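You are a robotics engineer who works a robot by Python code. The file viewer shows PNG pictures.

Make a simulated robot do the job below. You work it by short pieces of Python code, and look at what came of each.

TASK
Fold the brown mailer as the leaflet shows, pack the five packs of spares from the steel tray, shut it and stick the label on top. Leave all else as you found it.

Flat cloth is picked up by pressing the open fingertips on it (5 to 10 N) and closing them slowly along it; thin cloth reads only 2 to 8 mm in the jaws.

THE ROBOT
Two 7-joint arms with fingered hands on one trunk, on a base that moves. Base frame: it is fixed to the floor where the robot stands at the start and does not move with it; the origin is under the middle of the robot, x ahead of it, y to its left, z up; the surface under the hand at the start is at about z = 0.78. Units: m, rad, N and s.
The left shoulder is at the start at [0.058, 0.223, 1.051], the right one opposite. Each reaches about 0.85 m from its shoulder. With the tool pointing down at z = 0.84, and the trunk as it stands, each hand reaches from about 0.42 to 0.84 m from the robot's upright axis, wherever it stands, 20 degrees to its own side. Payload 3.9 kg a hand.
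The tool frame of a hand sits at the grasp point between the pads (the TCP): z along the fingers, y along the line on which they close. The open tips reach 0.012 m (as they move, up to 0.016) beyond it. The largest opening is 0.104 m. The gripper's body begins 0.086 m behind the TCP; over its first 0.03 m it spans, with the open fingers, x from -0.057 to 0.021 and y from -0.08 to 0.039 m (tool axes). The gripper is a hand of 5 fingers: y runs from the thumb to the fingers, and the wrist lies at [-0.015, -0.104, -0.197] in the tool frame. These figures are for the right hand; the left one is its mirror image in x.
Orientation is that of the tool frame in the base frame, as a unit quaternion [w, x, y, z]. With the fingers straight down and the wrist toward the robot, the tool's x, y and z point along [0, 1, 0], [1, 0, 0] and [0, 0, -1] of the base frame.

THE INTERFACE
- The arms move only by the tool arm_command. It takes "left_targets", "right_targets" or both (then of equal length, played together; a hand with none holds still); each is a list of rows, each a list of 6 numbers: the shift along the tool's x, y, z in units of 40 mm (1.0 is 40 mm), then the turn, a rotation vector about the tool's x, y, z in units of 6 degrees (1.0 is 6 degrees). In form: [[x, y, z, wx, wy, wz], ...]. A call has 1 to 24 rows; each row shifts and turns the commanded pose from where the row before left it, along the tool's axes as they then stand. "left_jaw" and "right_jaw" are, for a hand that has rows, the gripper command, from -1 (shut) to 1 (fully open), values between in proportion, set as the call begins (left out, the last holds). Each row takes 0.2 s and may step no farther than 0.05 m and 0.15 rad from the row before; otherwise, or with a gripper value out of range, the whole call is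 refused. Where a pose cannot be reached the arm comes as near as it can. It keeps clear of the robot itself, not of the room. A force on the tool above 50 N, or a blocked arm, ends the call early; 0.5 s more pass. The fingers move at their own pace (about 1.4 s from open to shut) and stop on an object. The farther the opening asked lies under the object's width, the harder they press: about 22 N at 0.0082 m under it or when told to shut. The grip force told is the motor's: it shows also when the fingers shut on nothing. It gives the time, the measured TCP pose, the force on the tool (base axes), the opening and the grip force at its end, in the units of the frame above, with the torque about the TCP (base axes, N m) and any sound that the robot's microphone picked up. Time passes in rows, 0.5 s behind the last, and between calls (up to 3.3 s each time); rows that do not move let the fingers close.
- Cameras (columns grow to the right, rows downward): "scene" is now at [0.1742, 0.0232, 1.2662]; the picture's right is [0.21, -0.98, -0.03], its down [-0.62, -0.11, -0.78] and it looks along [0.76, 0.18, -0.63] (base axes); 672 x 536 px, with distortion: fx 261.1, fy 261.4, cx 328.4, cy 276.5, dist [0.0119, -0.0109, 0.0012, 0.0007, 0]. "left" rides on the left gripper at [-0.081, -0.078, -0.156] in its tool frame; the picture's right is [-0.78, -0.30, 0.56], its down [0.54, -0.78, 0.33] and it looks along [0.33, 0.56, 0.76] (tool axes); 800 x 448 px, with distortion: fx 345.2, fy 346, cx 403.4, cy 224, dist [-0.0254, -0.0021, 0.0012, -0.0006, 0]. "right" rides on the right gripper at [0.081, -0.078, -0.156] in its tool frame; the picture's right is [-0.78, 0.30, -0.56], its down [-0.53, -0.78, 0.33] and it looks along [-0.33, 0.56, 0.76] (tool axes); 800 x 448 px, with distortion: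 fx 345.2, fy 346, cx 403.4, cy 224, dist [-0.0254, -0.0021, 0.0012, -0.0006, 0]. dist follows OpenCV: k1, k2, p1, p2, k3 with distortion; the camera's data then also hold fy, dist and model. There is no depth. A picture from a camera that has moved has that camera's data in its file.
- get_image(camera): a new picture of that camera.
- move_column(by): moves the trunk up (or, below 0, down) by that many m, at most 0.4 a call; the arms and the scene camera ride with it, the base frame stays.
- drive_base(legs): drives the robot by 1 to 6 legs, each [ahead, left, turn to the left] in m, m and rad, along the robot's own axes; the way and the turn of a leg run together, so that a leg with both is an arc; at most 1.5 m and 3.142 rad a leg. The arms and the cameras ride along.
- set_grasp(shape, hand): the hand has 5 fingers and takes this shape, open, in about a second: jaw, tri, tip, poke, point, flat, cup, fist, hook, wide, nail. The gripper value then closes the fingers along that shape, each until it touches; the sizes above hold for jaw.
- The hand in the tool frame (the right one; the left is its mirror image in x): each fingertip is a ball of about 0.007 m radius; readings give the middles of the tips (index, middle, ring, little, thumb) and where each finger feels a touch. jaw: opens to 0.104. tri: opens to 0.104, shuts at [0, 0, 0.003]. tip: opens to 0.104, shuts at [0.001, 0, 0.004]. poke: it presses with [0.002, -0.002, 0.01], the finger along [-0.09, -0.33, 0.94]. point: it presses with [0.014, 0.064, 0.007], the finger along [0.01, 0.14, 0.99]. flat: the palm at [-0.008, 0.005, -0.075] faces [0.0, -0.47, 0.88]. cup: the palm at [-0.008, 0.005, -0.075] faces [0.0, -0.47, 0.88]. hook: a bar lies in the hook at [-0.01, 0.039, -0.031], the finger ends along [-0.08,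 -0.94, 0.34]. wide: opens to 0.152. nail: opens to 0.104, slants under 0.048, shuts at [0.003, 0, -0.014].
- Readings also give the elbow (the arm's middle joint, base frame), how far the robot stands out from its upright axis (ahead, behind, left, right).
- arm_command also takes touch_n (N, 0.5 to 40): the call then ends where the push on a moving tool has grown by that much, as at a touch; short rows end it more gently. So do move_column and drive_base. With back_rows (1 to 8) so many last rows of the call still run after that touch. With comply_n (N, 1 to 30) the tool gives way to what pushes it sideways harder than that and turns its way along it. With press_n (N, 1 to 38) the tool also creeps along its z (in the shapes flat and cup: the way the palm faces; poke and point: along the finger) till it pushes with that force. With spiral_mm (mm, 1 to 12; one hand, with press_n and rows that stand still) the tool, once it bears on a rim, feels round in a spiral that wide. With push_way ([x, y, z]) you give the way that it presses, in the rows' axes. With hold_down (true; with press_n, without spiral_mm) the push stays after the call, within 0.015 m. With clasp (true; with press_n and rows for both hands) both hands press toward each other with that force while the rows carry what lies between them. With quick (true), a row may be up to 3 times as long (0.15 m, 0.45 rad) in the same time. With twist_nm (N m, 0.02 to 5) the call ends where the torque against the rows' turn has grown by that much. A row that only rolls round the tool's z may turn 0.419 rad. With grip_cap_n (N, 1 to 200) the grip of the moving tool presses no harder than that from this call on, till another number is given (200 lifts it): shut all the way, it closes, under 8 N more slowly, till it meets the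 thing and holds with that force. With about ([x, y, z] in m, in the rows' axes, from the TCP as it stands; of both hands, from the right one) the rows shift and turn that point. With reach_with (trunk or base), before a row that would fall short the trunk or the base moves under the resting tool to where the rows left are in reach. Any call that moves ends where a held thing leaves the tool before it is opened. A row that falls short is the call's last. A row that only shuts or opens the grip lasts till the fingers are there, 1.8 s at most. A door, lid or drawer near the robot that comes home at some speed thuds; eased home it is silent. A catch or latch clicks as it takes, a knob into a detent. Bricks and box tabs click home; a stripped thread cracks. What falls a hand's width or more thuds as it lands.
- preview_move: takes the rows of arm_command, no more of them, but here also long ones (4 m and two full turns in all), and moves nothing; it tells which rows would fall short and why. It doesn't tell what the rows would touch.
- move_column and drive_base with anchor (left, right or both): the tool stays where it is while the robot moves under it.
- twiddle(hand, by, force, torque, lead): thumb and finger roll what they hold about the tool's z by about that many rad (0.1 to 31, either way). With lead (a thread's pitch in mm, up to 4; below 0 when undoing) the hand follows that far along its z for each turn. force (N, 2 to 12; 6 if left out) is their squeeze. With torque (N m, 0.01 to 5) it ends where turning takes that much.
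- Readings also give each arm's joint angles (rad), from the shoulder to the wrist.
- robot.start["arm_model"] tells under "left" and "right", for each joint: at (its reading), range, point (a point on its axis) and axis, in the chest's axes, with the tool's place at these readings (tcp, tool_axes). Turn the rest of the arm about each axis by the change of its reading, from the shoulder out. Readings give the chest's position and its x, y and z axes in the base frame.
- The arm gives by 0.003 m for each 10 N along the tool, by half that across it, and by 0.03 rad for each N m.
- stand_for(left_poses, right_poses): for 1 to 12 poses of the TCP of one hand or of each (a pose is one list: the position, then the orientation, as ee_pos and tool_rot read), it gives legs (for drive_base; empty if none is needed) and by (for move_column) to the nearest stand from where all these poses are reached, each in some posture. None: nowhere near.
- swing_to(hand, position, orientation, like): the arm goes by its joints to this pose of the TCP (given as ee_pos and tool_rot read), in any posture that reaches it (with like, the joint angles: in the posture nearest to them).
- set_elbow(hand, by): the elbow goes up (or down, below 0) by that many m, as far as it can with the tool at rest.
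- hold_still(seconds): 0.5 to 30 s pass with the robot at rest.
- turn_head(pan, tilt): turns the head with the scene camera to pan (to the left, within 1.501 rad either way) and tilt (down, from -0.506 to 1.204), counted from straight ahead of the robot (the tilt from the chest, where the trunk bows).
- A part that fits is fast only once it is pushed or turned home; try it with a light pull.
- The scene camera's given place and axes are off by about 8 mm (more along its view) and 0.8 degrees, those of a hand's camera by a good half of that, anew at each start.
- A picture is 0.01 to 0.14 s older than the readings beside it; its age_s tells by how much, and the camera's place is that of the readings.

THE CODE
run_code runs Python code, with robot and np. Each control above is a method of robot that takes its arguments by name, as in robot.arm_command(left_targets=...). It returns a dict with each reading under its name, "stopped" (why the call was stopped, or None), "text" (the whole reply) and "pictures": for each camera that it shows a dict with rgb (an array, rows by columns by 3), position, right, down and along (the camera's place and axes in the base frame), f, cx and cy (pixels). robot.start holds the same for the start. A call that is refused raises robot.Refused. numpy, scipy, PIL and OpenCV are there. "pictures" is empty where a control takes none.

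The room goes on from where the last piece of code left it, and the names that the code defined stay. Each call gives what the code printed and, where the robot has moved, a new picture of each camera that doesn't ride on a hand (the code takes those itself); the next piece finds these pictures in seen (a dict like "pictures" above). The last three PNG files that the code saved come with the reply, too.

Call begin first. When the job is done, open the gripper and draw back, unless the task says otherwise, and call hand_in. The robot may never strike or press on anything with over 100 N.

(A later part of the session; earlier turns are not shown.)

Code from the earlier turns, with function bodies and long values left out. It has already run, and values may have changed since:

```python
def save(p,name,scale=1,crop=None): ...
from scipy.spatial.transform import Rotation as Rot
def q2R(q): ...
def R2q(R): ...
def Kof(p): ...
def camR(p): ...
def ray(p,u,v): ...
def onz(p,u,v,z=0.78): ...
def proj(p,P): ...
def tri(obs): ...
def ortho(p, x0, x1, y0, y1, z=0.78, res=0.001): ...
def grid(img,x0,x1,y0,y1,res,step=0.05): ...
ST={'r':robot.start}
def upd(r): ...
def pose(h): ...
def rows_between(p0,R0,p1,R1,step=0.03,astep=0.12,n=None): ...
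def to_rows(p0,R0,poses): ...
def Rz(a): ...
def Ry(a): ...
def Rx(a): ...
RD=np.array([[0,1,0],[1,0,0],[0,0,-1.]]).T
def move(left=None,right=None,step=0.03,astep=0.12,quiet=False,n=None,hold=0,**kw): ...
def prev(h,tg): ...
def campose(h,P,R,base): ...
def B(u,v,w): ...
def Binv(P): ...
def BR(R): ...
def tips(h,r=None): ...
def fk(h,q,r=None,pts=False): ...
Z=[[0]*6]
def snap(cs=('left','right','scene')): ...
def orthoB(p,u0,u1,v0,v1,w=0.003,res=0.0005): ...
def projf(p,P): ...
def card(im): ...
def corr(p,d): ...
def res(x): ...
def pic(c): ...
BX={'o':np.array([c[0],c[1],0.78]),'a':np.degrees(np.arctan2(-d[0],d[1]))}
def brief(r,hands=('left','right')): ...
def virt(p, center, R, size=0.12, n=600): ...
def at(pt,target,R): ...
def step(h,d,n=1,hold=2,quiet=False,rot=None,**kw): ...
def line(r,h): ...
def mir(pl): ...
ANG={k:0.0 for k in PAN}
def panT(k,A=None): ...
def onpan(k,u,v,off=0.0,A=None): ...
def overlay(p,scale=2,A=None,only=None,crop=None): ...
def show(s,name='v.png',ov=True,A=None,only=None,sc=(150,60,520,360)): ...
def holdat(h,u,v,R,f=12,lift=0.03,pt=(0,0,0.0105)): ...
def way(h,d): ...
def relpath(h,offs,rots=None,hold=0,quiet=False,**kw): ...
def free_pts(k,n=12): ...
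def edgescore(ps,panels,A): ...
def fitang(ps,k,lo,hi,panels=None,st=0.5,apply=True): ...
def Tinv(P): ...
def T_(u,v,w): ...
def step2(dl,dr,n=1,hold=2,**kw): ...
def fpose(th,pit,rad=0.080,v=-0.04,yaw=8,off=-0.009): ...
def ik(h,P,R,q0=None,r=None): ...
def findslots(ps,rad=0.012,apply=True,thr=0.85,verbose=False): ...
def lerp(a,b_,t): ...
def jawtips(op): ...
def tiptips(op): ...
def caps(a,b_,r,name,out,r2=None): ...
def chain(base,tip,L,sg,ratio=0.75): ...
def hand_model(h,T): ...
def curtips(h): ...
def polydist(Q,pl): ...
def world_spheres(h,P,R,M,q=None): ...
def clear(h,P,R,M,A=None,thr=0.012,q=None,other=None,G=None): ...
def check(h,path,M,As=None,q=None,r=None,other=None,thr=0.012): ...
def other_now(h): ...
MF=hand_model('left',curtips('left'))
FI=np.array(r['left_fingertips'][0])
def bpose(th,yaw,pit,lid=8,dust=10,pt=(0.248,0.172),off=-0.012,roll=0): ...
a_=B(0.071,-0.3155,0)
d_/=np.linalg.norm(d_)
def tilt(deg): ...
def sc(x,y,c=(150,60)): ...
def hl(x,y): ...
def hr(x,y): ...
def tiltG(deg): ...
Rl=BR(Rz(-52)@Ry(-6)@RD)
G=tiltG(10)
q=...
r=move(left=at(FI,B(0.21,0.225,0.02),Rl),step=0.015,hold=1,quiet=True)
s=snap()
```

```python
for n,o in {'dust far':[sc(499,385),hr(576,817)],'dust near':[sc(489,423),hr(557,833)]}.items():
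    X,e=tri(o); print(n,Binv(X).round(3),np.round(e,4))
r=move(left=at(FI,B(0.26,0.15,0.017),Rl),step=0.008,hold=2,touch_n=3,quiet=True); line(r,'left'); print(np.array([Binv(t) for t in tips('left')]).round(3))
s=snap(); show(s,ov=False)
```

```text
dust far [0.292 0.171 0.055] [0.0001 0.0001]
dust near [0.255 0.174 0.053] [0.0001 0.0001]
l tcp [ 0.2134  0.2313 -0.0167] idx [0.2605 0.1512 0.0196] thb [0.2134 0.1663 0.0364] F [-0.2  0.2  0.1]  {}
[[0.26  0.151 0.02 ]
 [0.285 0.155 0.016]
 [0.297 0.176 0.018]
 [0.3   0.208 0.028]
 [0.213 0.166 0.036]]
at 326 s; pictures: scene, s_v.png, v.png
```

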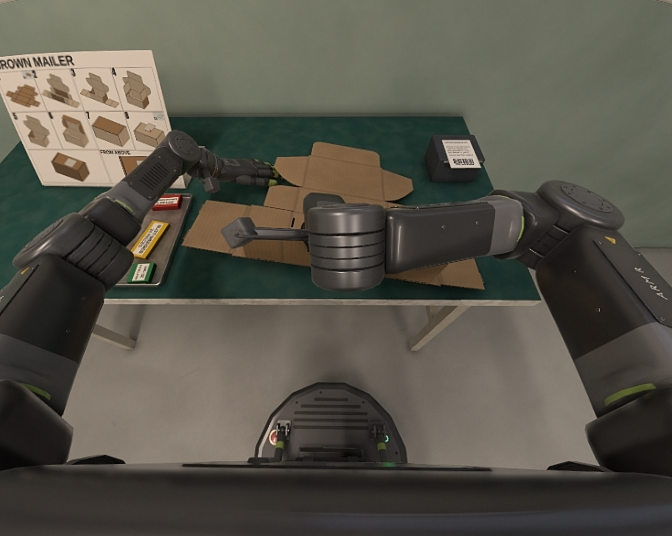

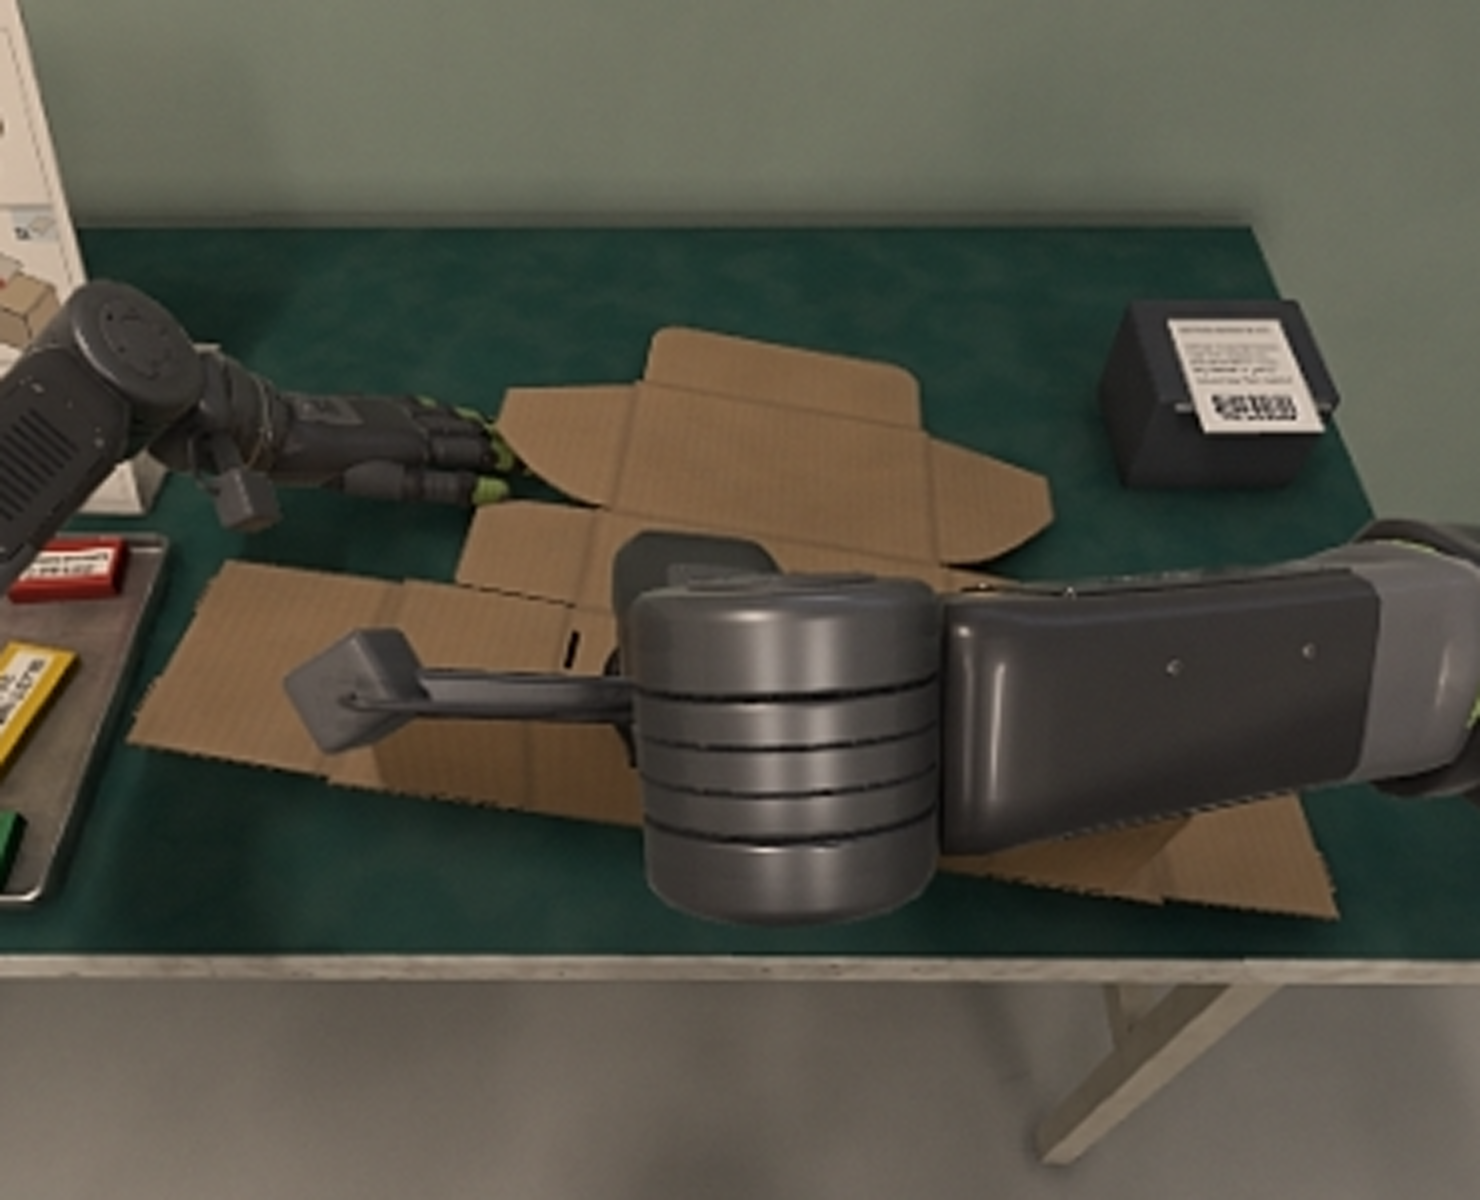

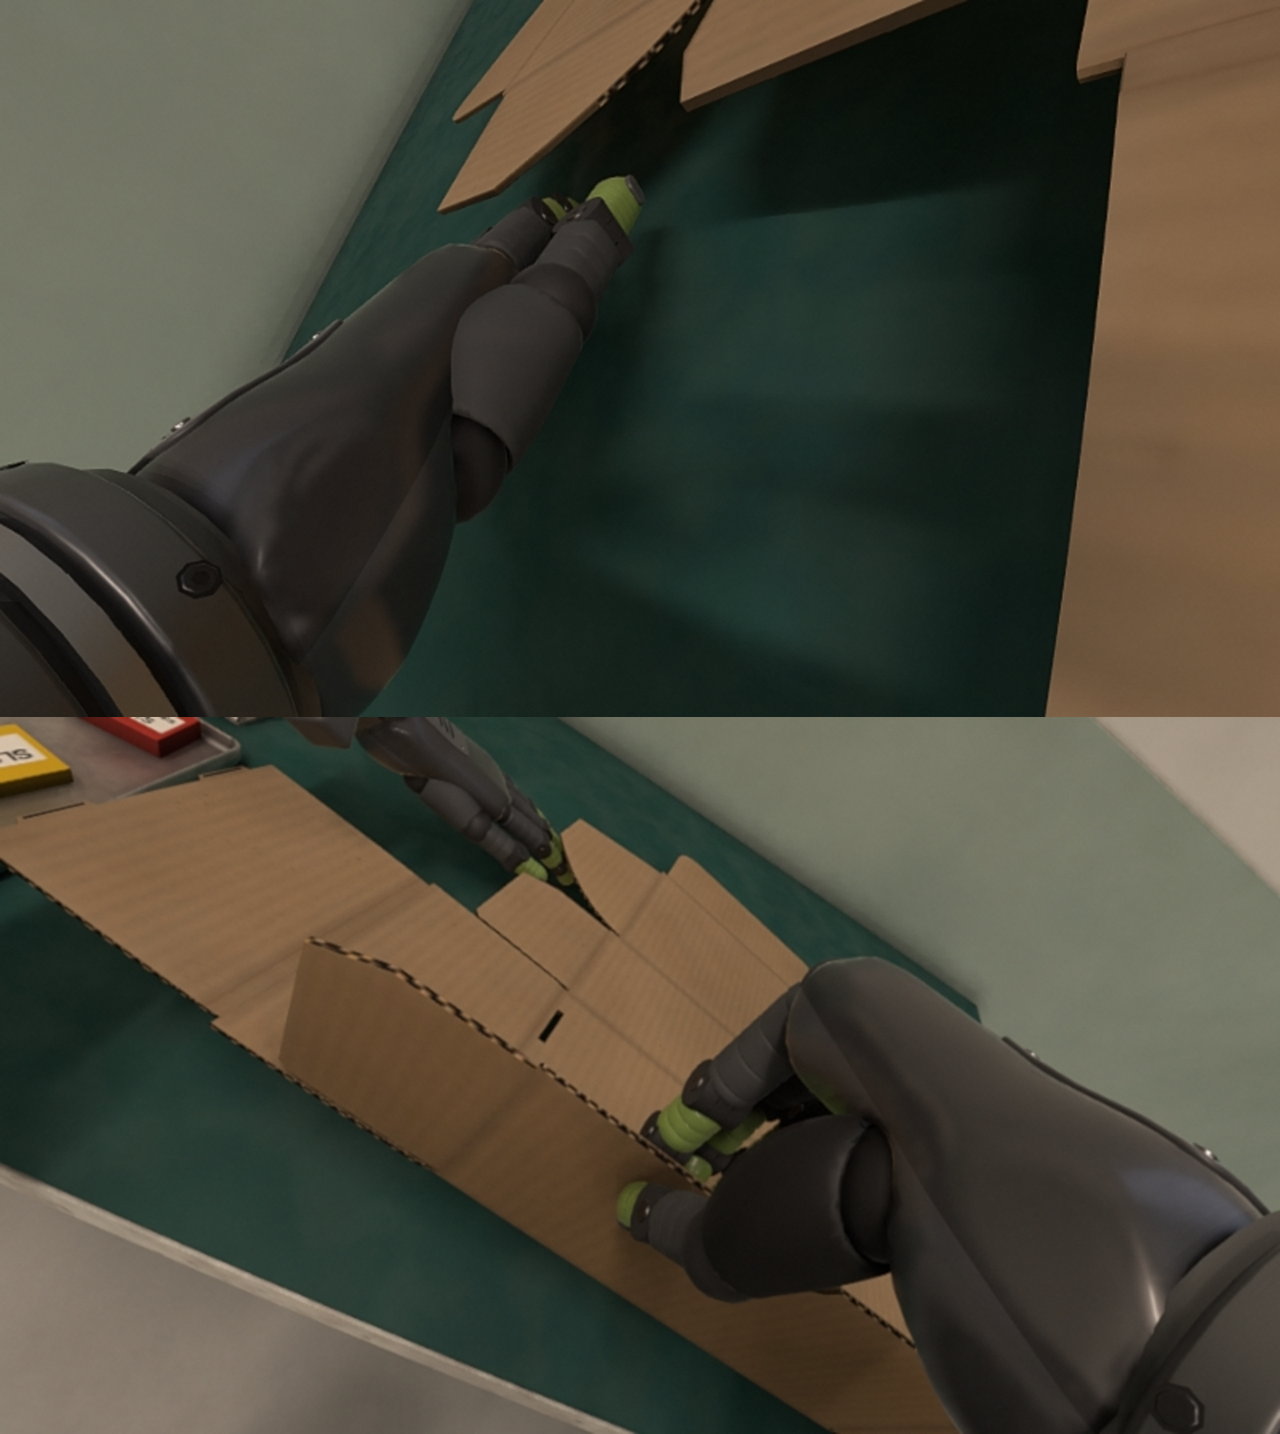

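```python
r=move(right=tilt(5),step=0.01,hold=1,quiet=True); line(r,'right')
Rl=BR(Rz(-52)@Ry(-16)@RD)
r=move(left=at(FI,B(0.26,0.148,0.016),Rl),step=0.008,hold=1,quiet=True); line(r,'left')
r=move(right=tilt(0.2),step=0.008,hold=2,quiet=True); line(r,'right')
Rl=BR(Rz(-52)@Ry(-24)@RD)
r=move(left=at(FI,B(0.26,0.148,0.022),Rl),step=0.008,hold=1,quiet=True); line(r,'left')
s=snap(); findslots(s,rad=0.02,thr=0.8,verbose=True); show(s,only=['base','dL'])
```

```text
r tcp [-0.0728  0.0549  0.1161] idx [-0.0681  0.0604  0.1129] thb [-0.081   0.0547  0.1111] F [ 0.8  0.3 -0.3]  {'right_touch': [[0.0055, 0.0003, 0.0045], [-0.0109, -0.0026, 0.0025], [-0.0267, -0.0037, -0.0006], [-0.0432, -0.0057, -0.0129], [-0.0008, -0.0046, 0.0024]]}
l tcp [ 0.217   0.2221 -0.0333] idx [0.261  0.1484 0.0169] thb [0.2122 0.1644 0.0275] F [-0.2  0.9 -0.3]  {}
r tcp [-0.0815  0.0626  0.0825] idx [-0.076   0.0684  0.079 ] thb [-0.0885  0.0623  0.0775] F [ 0.2 -0.1  0.1]  {'right_touch': [[0.0066, 0.0005, 0.0035], [-0.0095, -0.002, 0.0018], [-0.0257, -0.0038, -0.0004], None, [-0.0004, -0.0028, 0.0031]]}
l tcp [ 0.2226  0.2157 -0.0416] idx [0.2611 0.1473 0.0196] thb [0.2117 0.1651 0.0245] F [-0.3 -1.3  0.1]  {'left_touch': [[-0.0136, 0.0865, -0.0447], None, None, None, None]}
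too few slots [] []
at 330 s; pictures: scene, s_v.png, v.png
```

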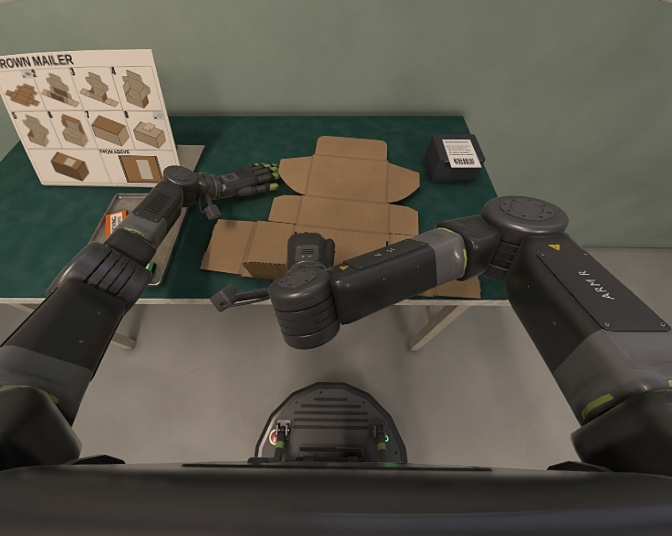

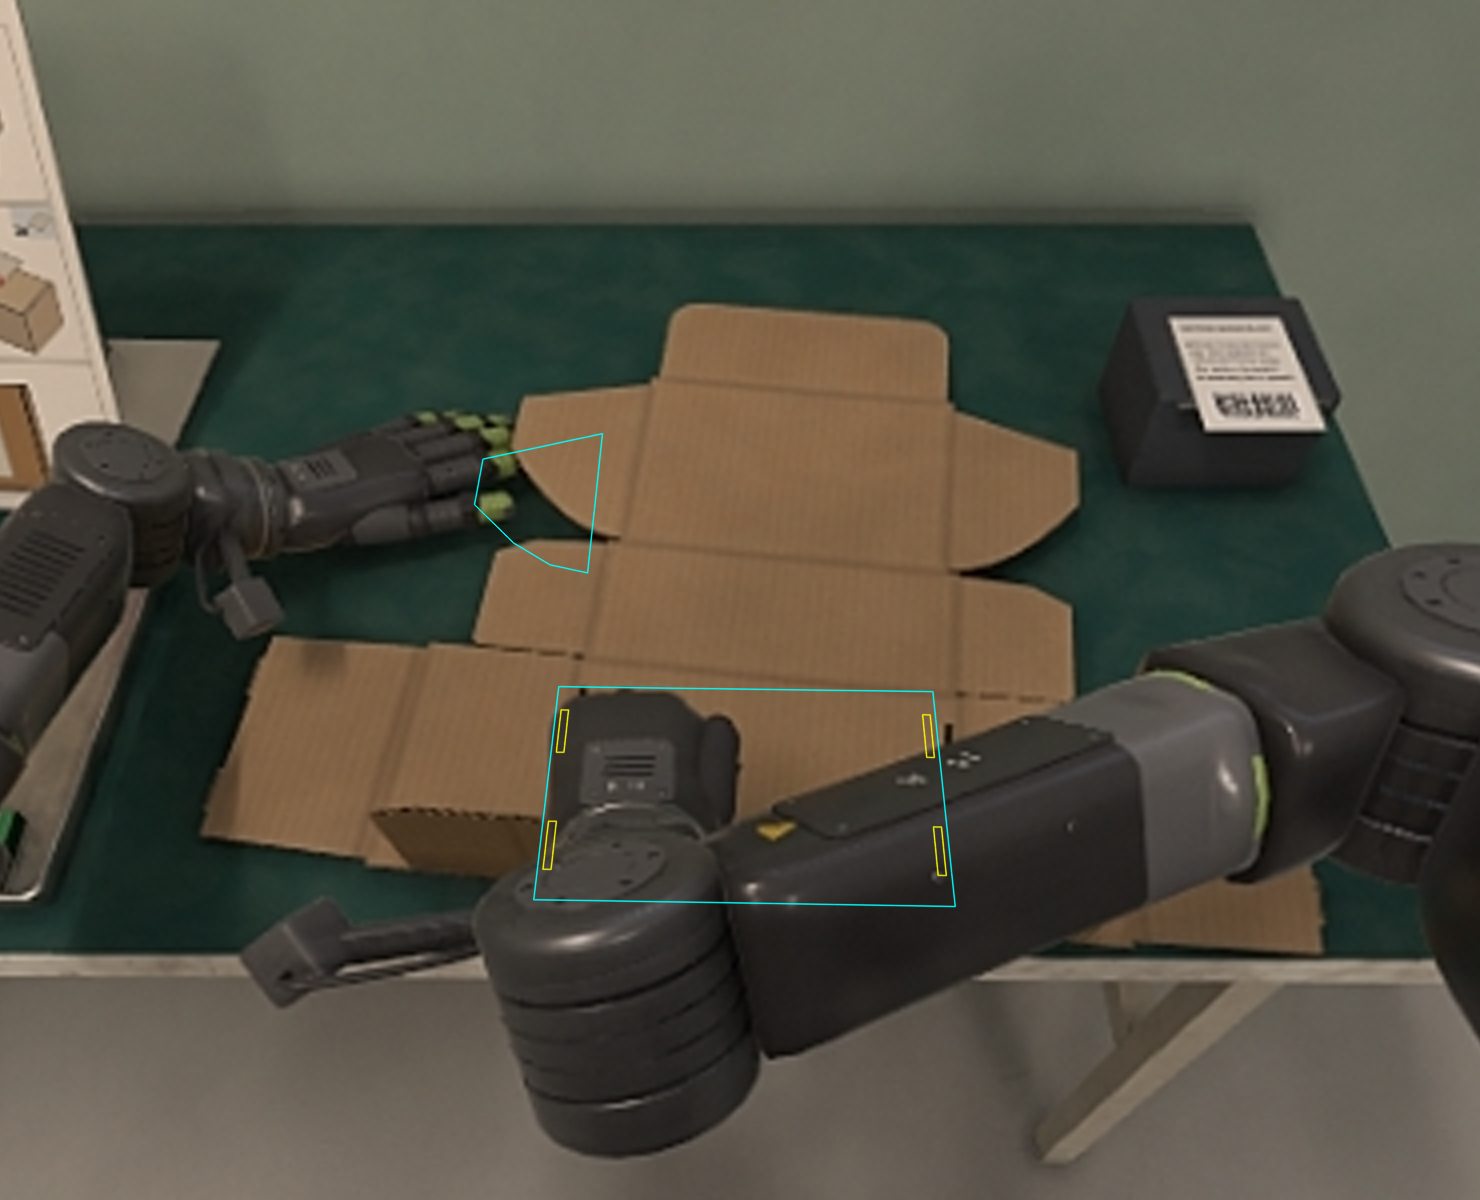

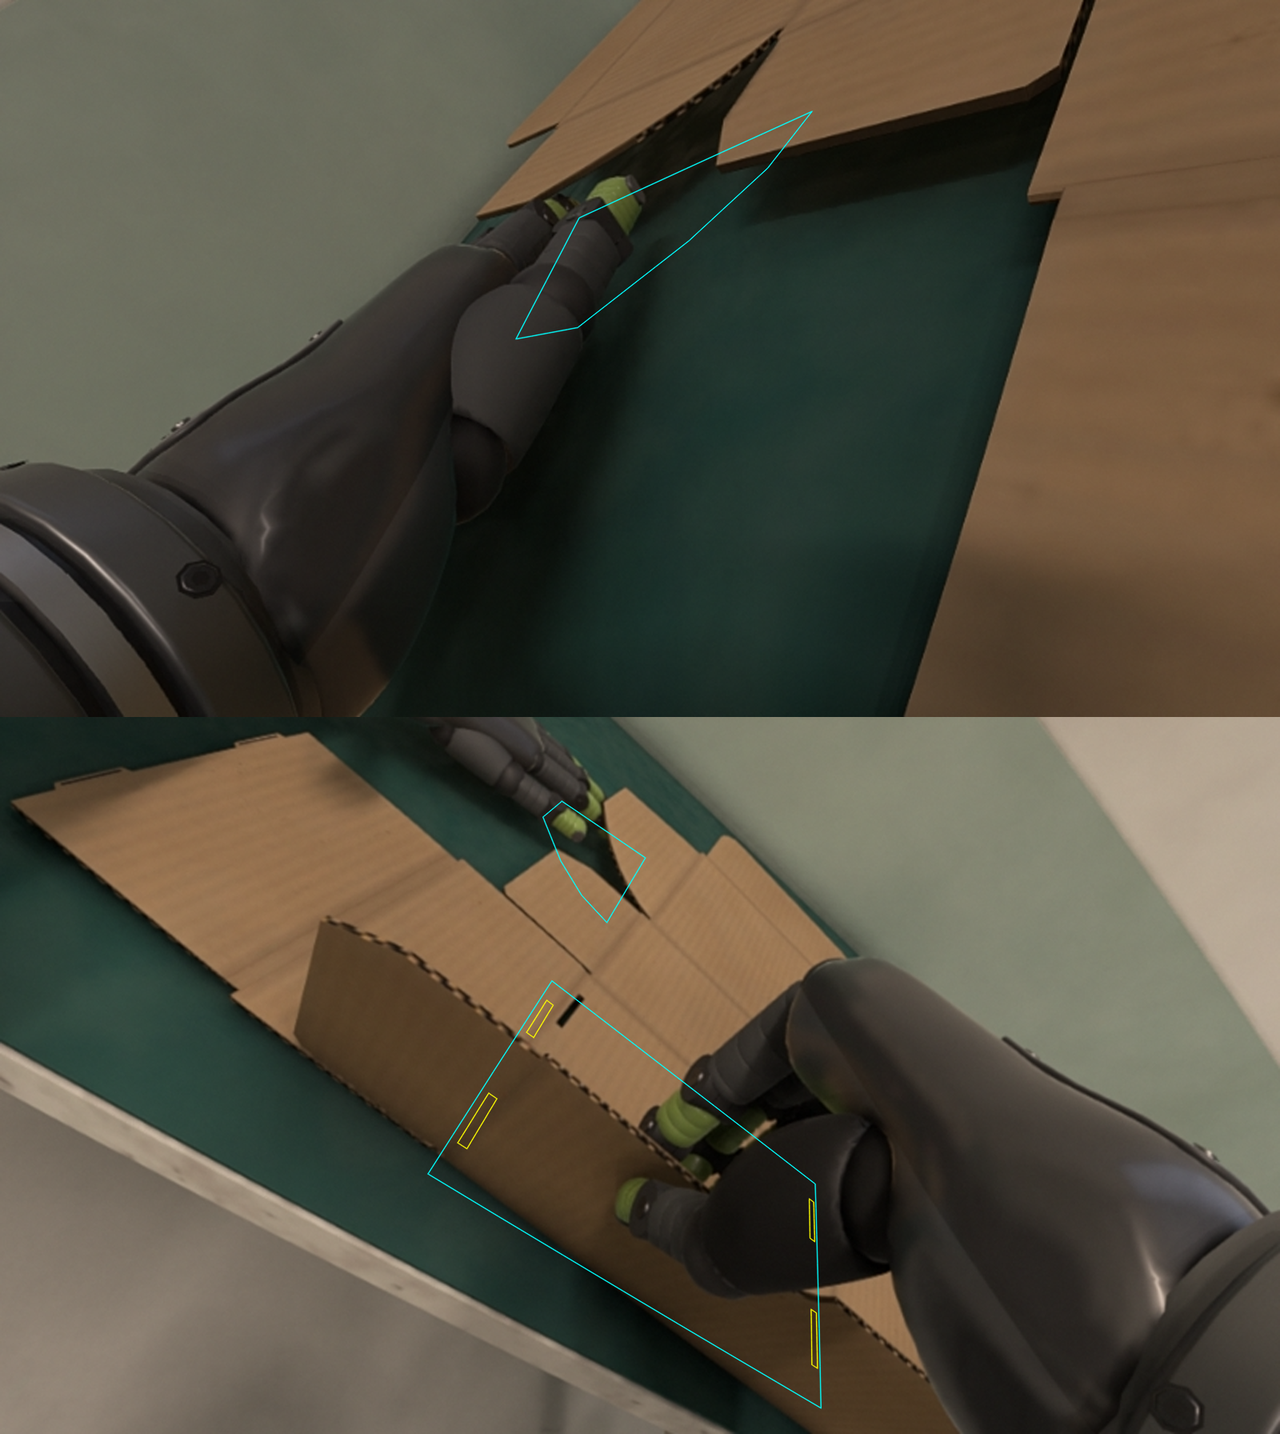

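```python
r=move(left=at(FI,B(0.266,0.140,0.0165),Rl),step=0.004,hold=1,quiet=True); line(r,'left')
r=upd(robot.arm_command(right_targets=Z*3,right_jaw=-0.3)); line(r,'right')
r=step('right',(0,0,0.06),n=4,hold=0)
r=move(right=(B(-0.02,-0.10,0.16),BR(Rz(50)@RD)),quiet=True); line(r,'right')
r=upd(robot.set_grasp(shape='poke',hand='right'))
s=snap(); show(s,only=['base','dL'])
```

```text
l tcp [ 0.2266  0.2069 -0.0449] idx [0.2647 0.1381 0.016 ] thb [0.2155 0.1563 0.0211] F [-0.3  0.4 -0.3]  {'left_touch': [[-0.0133, 0.0857, -0.0449], None, None, None, None]}
r tcp [-0.0815  0.0624  0.0822] idx [-0.0554  0.0699  0.085 ] thb [-0.1058  0.0613  0.0735] F [ 0.1 -0.1 -0. ]  {}
r tcp [-0.0832  0.062   0.1457] idx [-0.0571  0.0695  0.1485] thb [-0.1075  0.0608  0.137 ] F [-0.   1.2 -0.8]  {}
r tcp [-0.0202 -0.1002  0.1568] idx [-0.0077 -0.0762  0.1531] thb [-0.037  -0.1196  0.1542] F [-1.1 -0.5  0.5]  {}
at 339 s; pictures: scene, s_v.png, v.png
```

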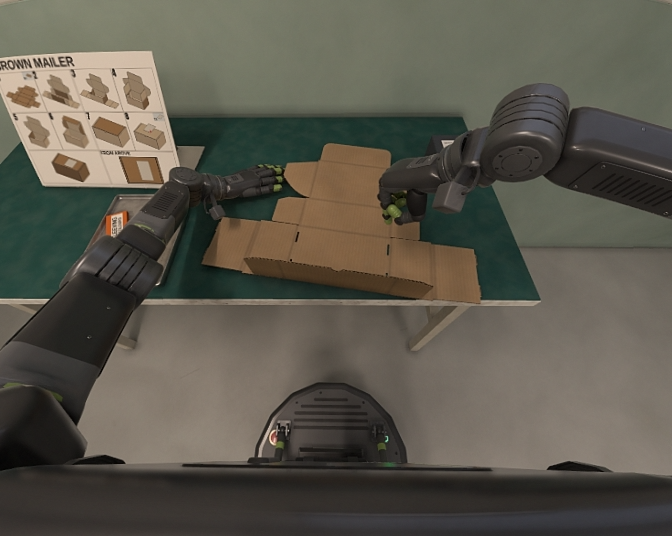

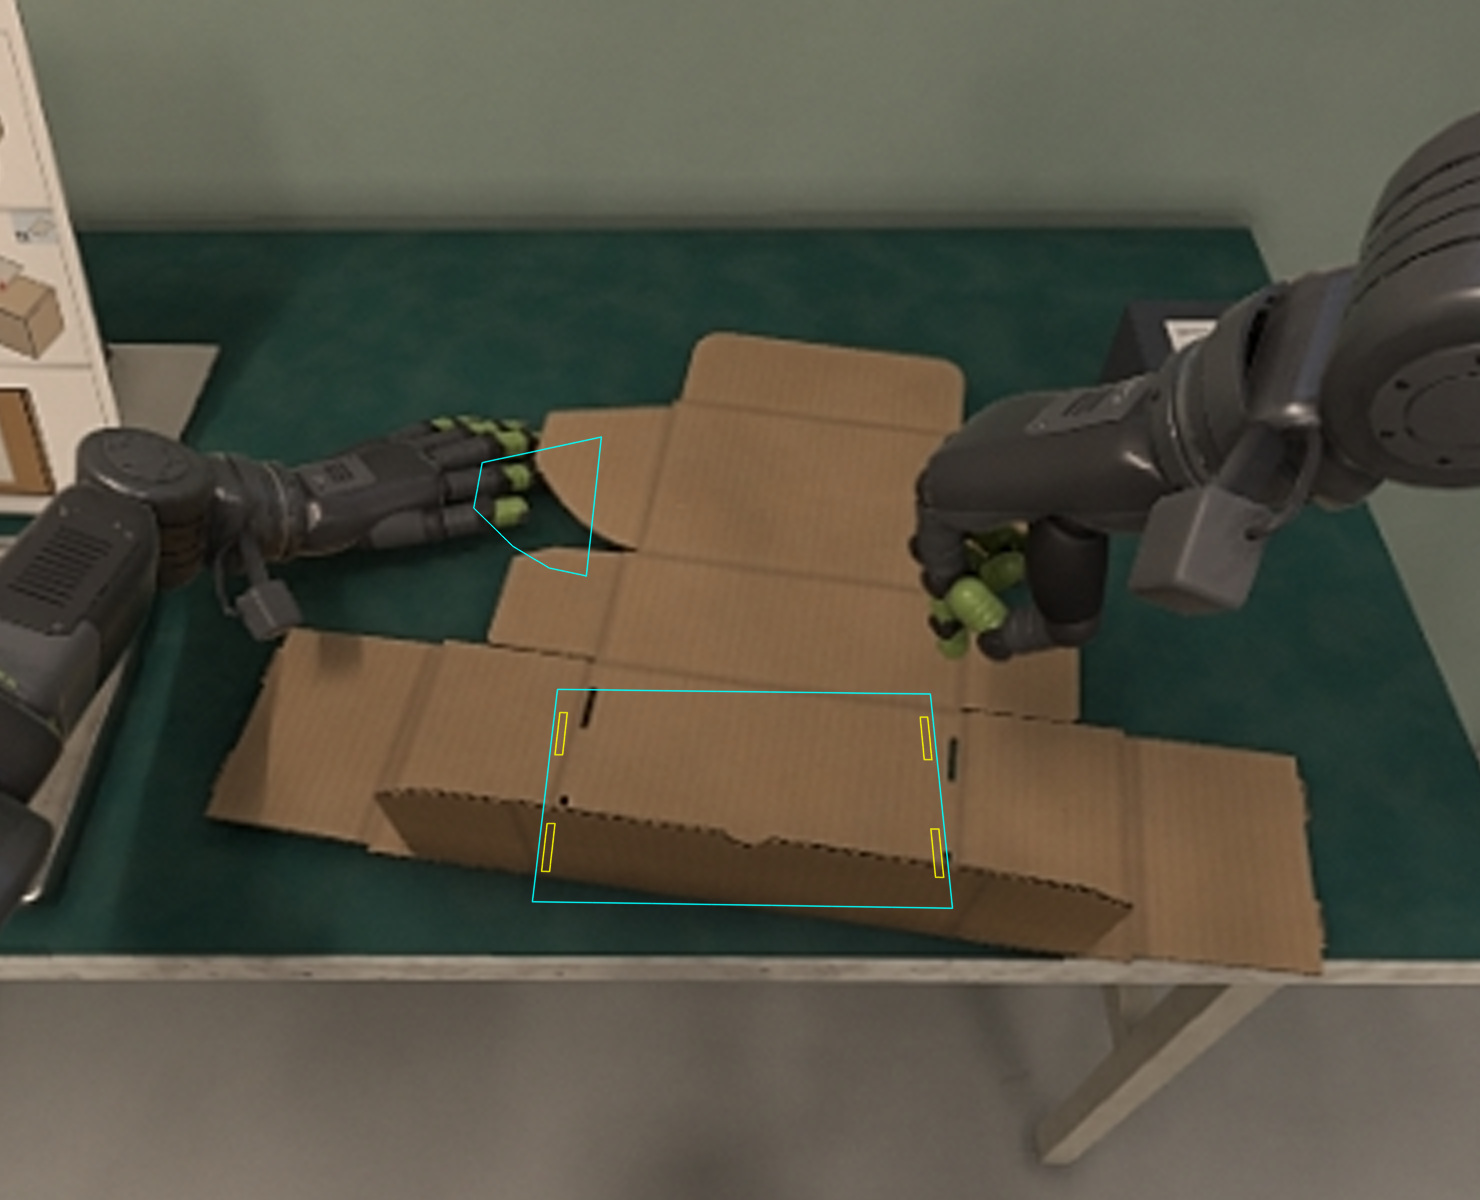

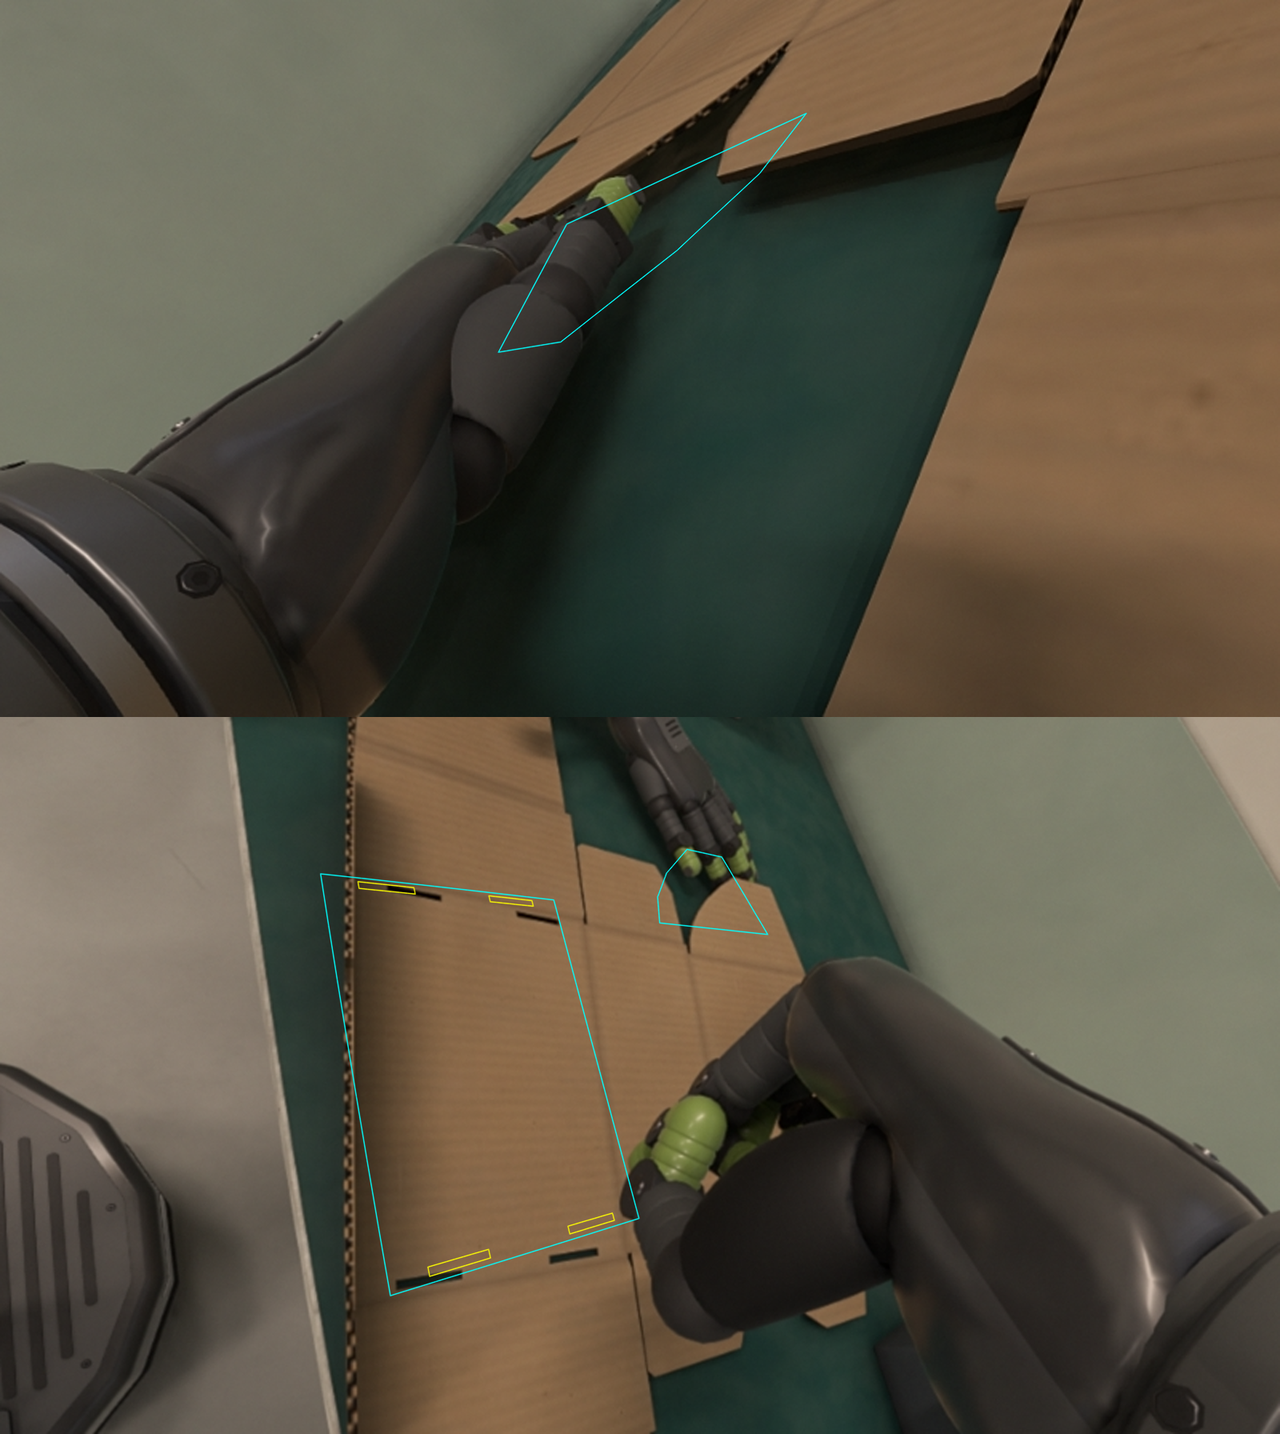

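```python
A_=tri([sc(589,708),hr(537,918)]);B_=tri([sc(953,760),hr(573,1256)]); print(Binv(A_[0]),A_[1],Binv(B_[0]),B_[1])
d=A_[0]-B_[0]; BX['a']=np.degrees(np.arctan2(-d[0],d[1])); m=(A_[0]+B_[0])/2; m[2]=0.78; BX['o']=m-Rz(BX['a'])@np.array([0.0405,0,0]); print(BX,Tinv(BX['o']))
Rh=BR(Rz(72)@Ry(-10)@RD); MP=hand_model('right','poke')
check('right',[at((0,0,0.0105),B(0.015,0.0,0.003),Rh)],MP,[dict(ANG,back=80)])
r=move(right=(B(0.015,-0.02,0.14),Rh),quiet=True)
r=move(right=(B(0.015,0.0,0.035),Rh),quiet=True)
holdat('right',0.015,0.0,Rh,f=13)
s=snap(); findslots(s,rad=0.012,thr=0.8); line(ST['r'],'left'); show(s,only=['base','dL'])
```

```text
[0.05277905 0.0943465  0.01133696] [0.000594258399208286, 0.0005942583992084362] [ 0.02258271 -0.12669508  0.00488626] [0.00028429423251280863, 0.0002842942325126194]
{'o': array([0.41648276, 0.22135227, 0.78      ]), 'a': np.float64(-18.15166229399861)} [ 0.10588627 -0.02596872  0.        ]
0 [ 0.014 -0.002  0.013] ok [ 1.4  0.7 -1.7  1.8  1.2 -0.5  0.1] index3/base:-0 index3/table:2
r tcp [ 0.0164 -0.0026  0.0128] idx [ 0.0149 -0.0015  0.0098] thb [ 0.0076 -0.0117  0.0515] F [-1.   0.9 10.3]  {'right_still pressing with': 13, 'right_touch': [[0.0045, 0.0034, 0.0102], None, None, None, None]}
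slots 3 shift [0.0017 0.0006] turn -0.52 res 0.0013
l tcp [ 0.1929  0.2467 -0.0444] idx [0.2404 0.1859 0.0121] thb [0.1892 0.1951 0.0216] F [ 0.2  0.2 -0.6]  {'left_touch': [[-0.0118, 0.0911, -0.0321], None, None, None, None]}
at 345 s; pictures: scene, s_v.png, v.png
```

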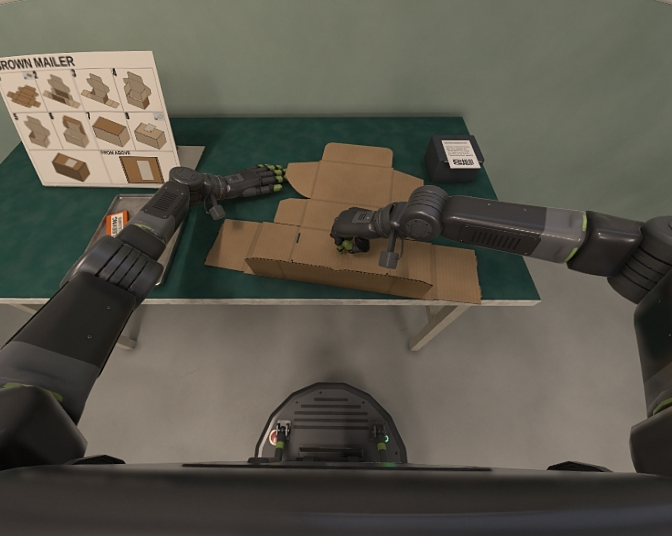

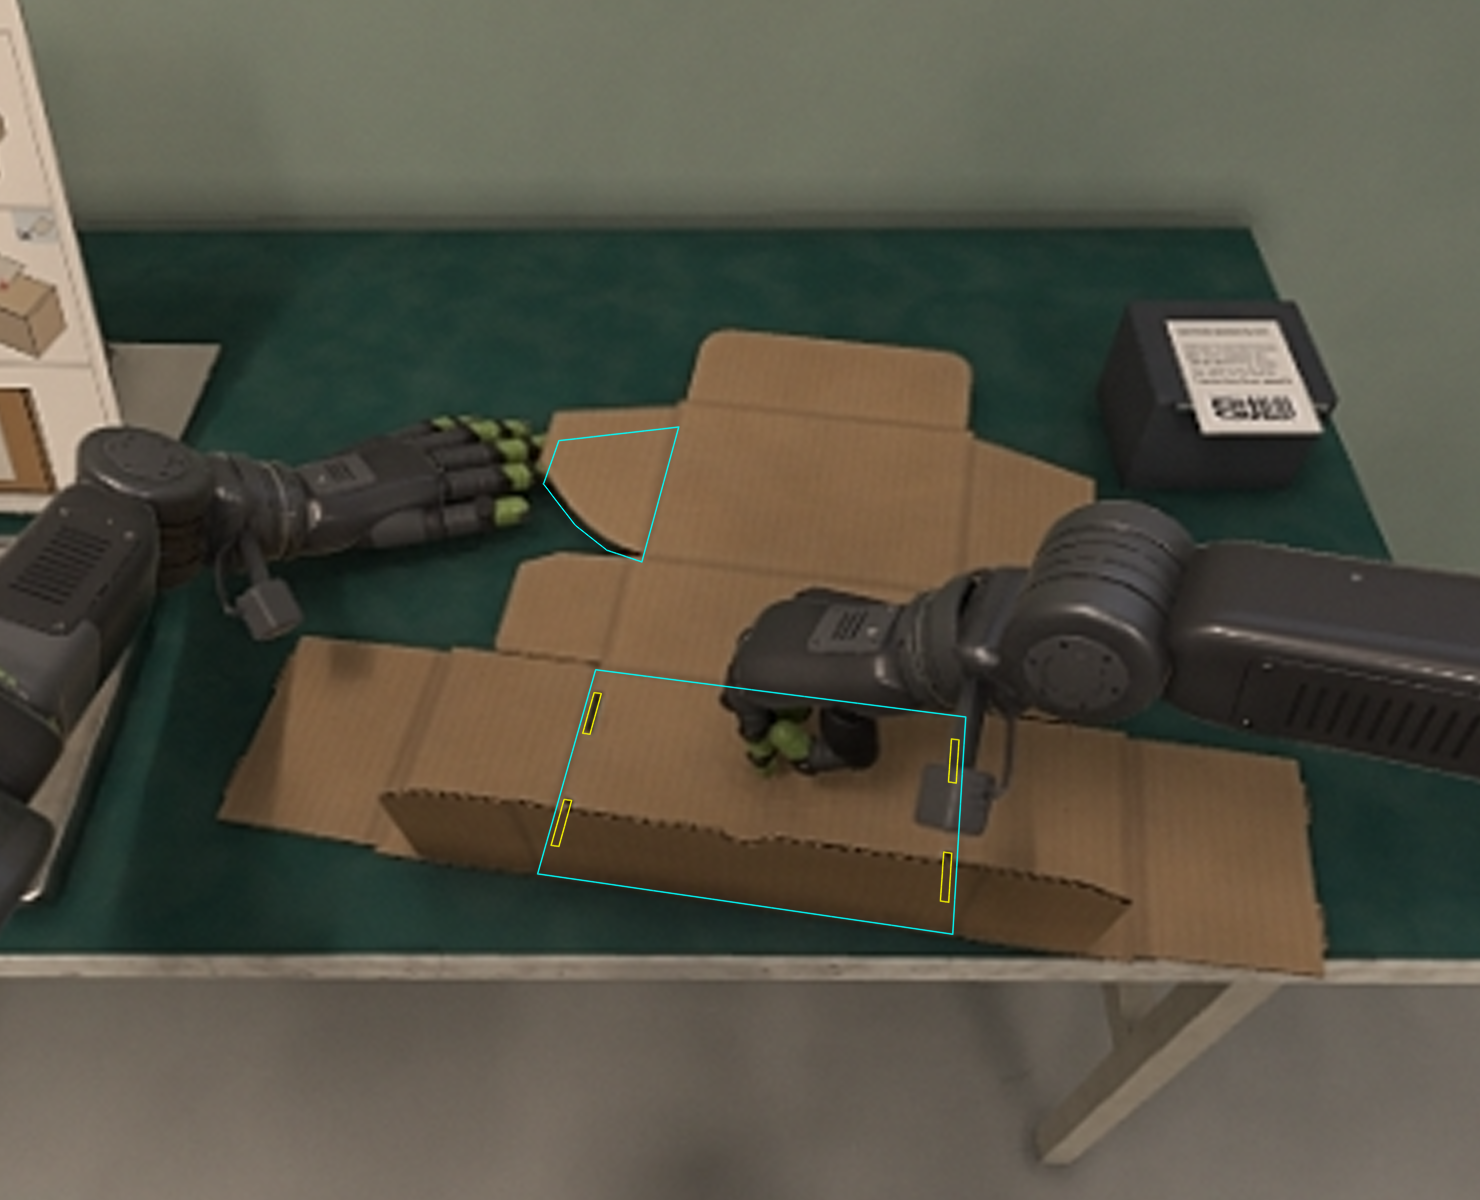

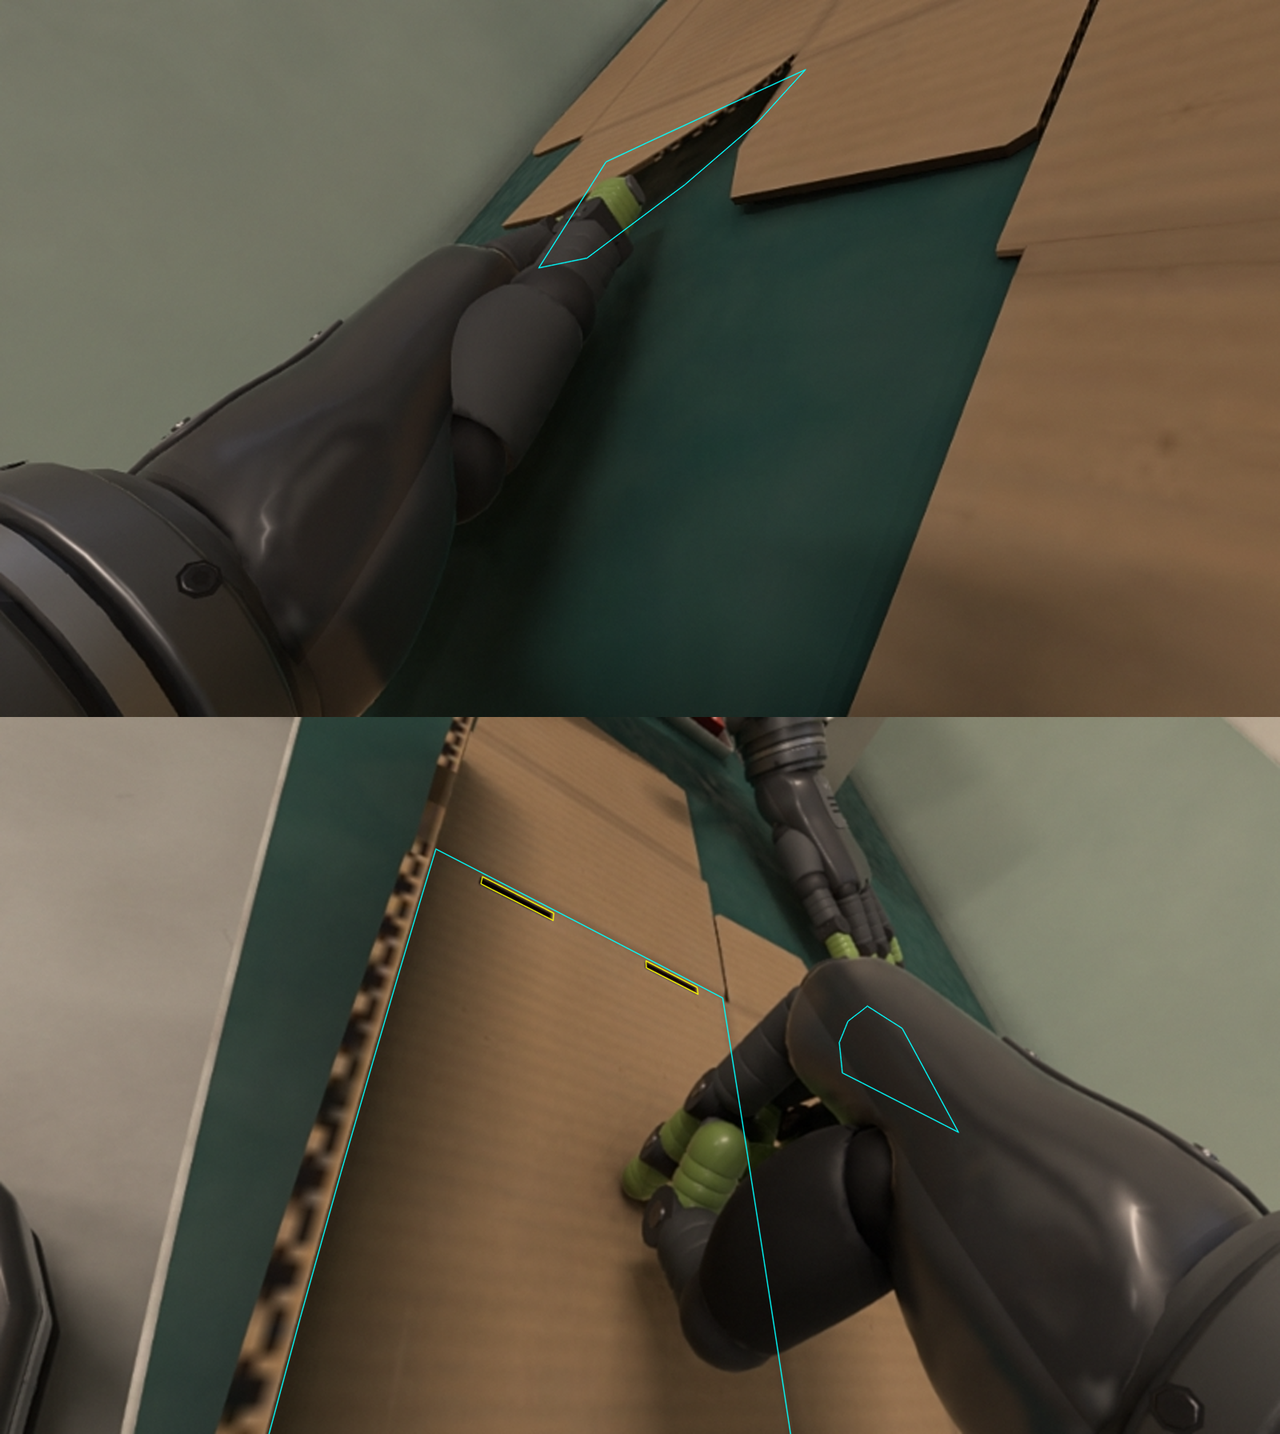

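```python
def lp(u,v,w,yaw,pit,roll=0): return at(FI,B(u,v,w),BR(Rz(yaw)@Ry(pit)@Rx(roll)@RD))
pth=[lp(0.245,0.168,0.020,-48,-25),lp(0.245,0.160,0.042,-52,-30),lp(0.238,0.155,0.07,-56,-35)]
check('left',pth,MF,[dict(ANG,back=a,lid=6,dL=8) for a in(3,10,19)])
for p_ in pth[:2]:
    r=move(left=p_,step=0.004,hold=2,quiet=True); line(r,'left')
s=snap(); findslots(s,rad=0.012,thr=0.8); show({'scene':s['scene']},only=['base','dL'])
```

```text
0 [ 0.203  0.232 -0.043] IK!0.005/0.02 [ 1.2  0.3 -0.8  0.3  2.  -1.  -1.6] index3/dL:-8 middle2/dL:-7 index2/dL:-6 middle3/dL:-4 thumb2/table:3 middle1/dL:7 ring3/dL:8
1 [ 0.211  0.223 -0.028] IK!0.011/0.05 [ 1.2  0.3 -0.7  0.3  2.1 -1.  -1.7] middle2/dL:-9 index3/dL:-7 index2/dL:-5 middle3/dL:-3 middle1/dL:-0 thumb3/dL:4 index1/dL:5
2 [ 0.212  0.215 -0.006] IK!0.013/0.07 [ 1.2  0.3 -0.7  0.3  2.1 -1.1 -1.8] middle2/dL:-9 index3/dL:-8 middle1/dL:-5 index2/dL:-4 middle3/dL:-2 thumb3/dL:3 index1/dL:5
l tcp [ 0.1989  0.2372 -0.0451] idx [0.2434 0.1737 0.0165] thb [0.1923 0.1864 0.0214] F [ 0.6  1.1 -1.3]  {'left_touch': [None, [0.0076, 0.0986, -0.0378], None, None, None], 'left hand out of reach, approached as far as the arm can': 'row 4 (row 4: the arm is stretched; short by 0.003 m and 0.017 rad)'}
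l tcp [ 0.1963  0.2307 -0.0394] idx [0.2368 0.1668 0.0195] thb [0.1873 0.1812 0.0278] F [-0.1  0.8 -1.9]  {'left_touch': [[-0.0133, 0.081, -0.0402], None, None, None, None], 'left hand out of reach, approached as far as the arm can': 'row 4 (row 4: the arm is stretched; short by 0.003 m and 0.017 rad)'}
slots 3 shift [ 0.0012 -0.0004] turn 0.18 res 0.0003
at 348 s; pictures: scene, s_v.png
```

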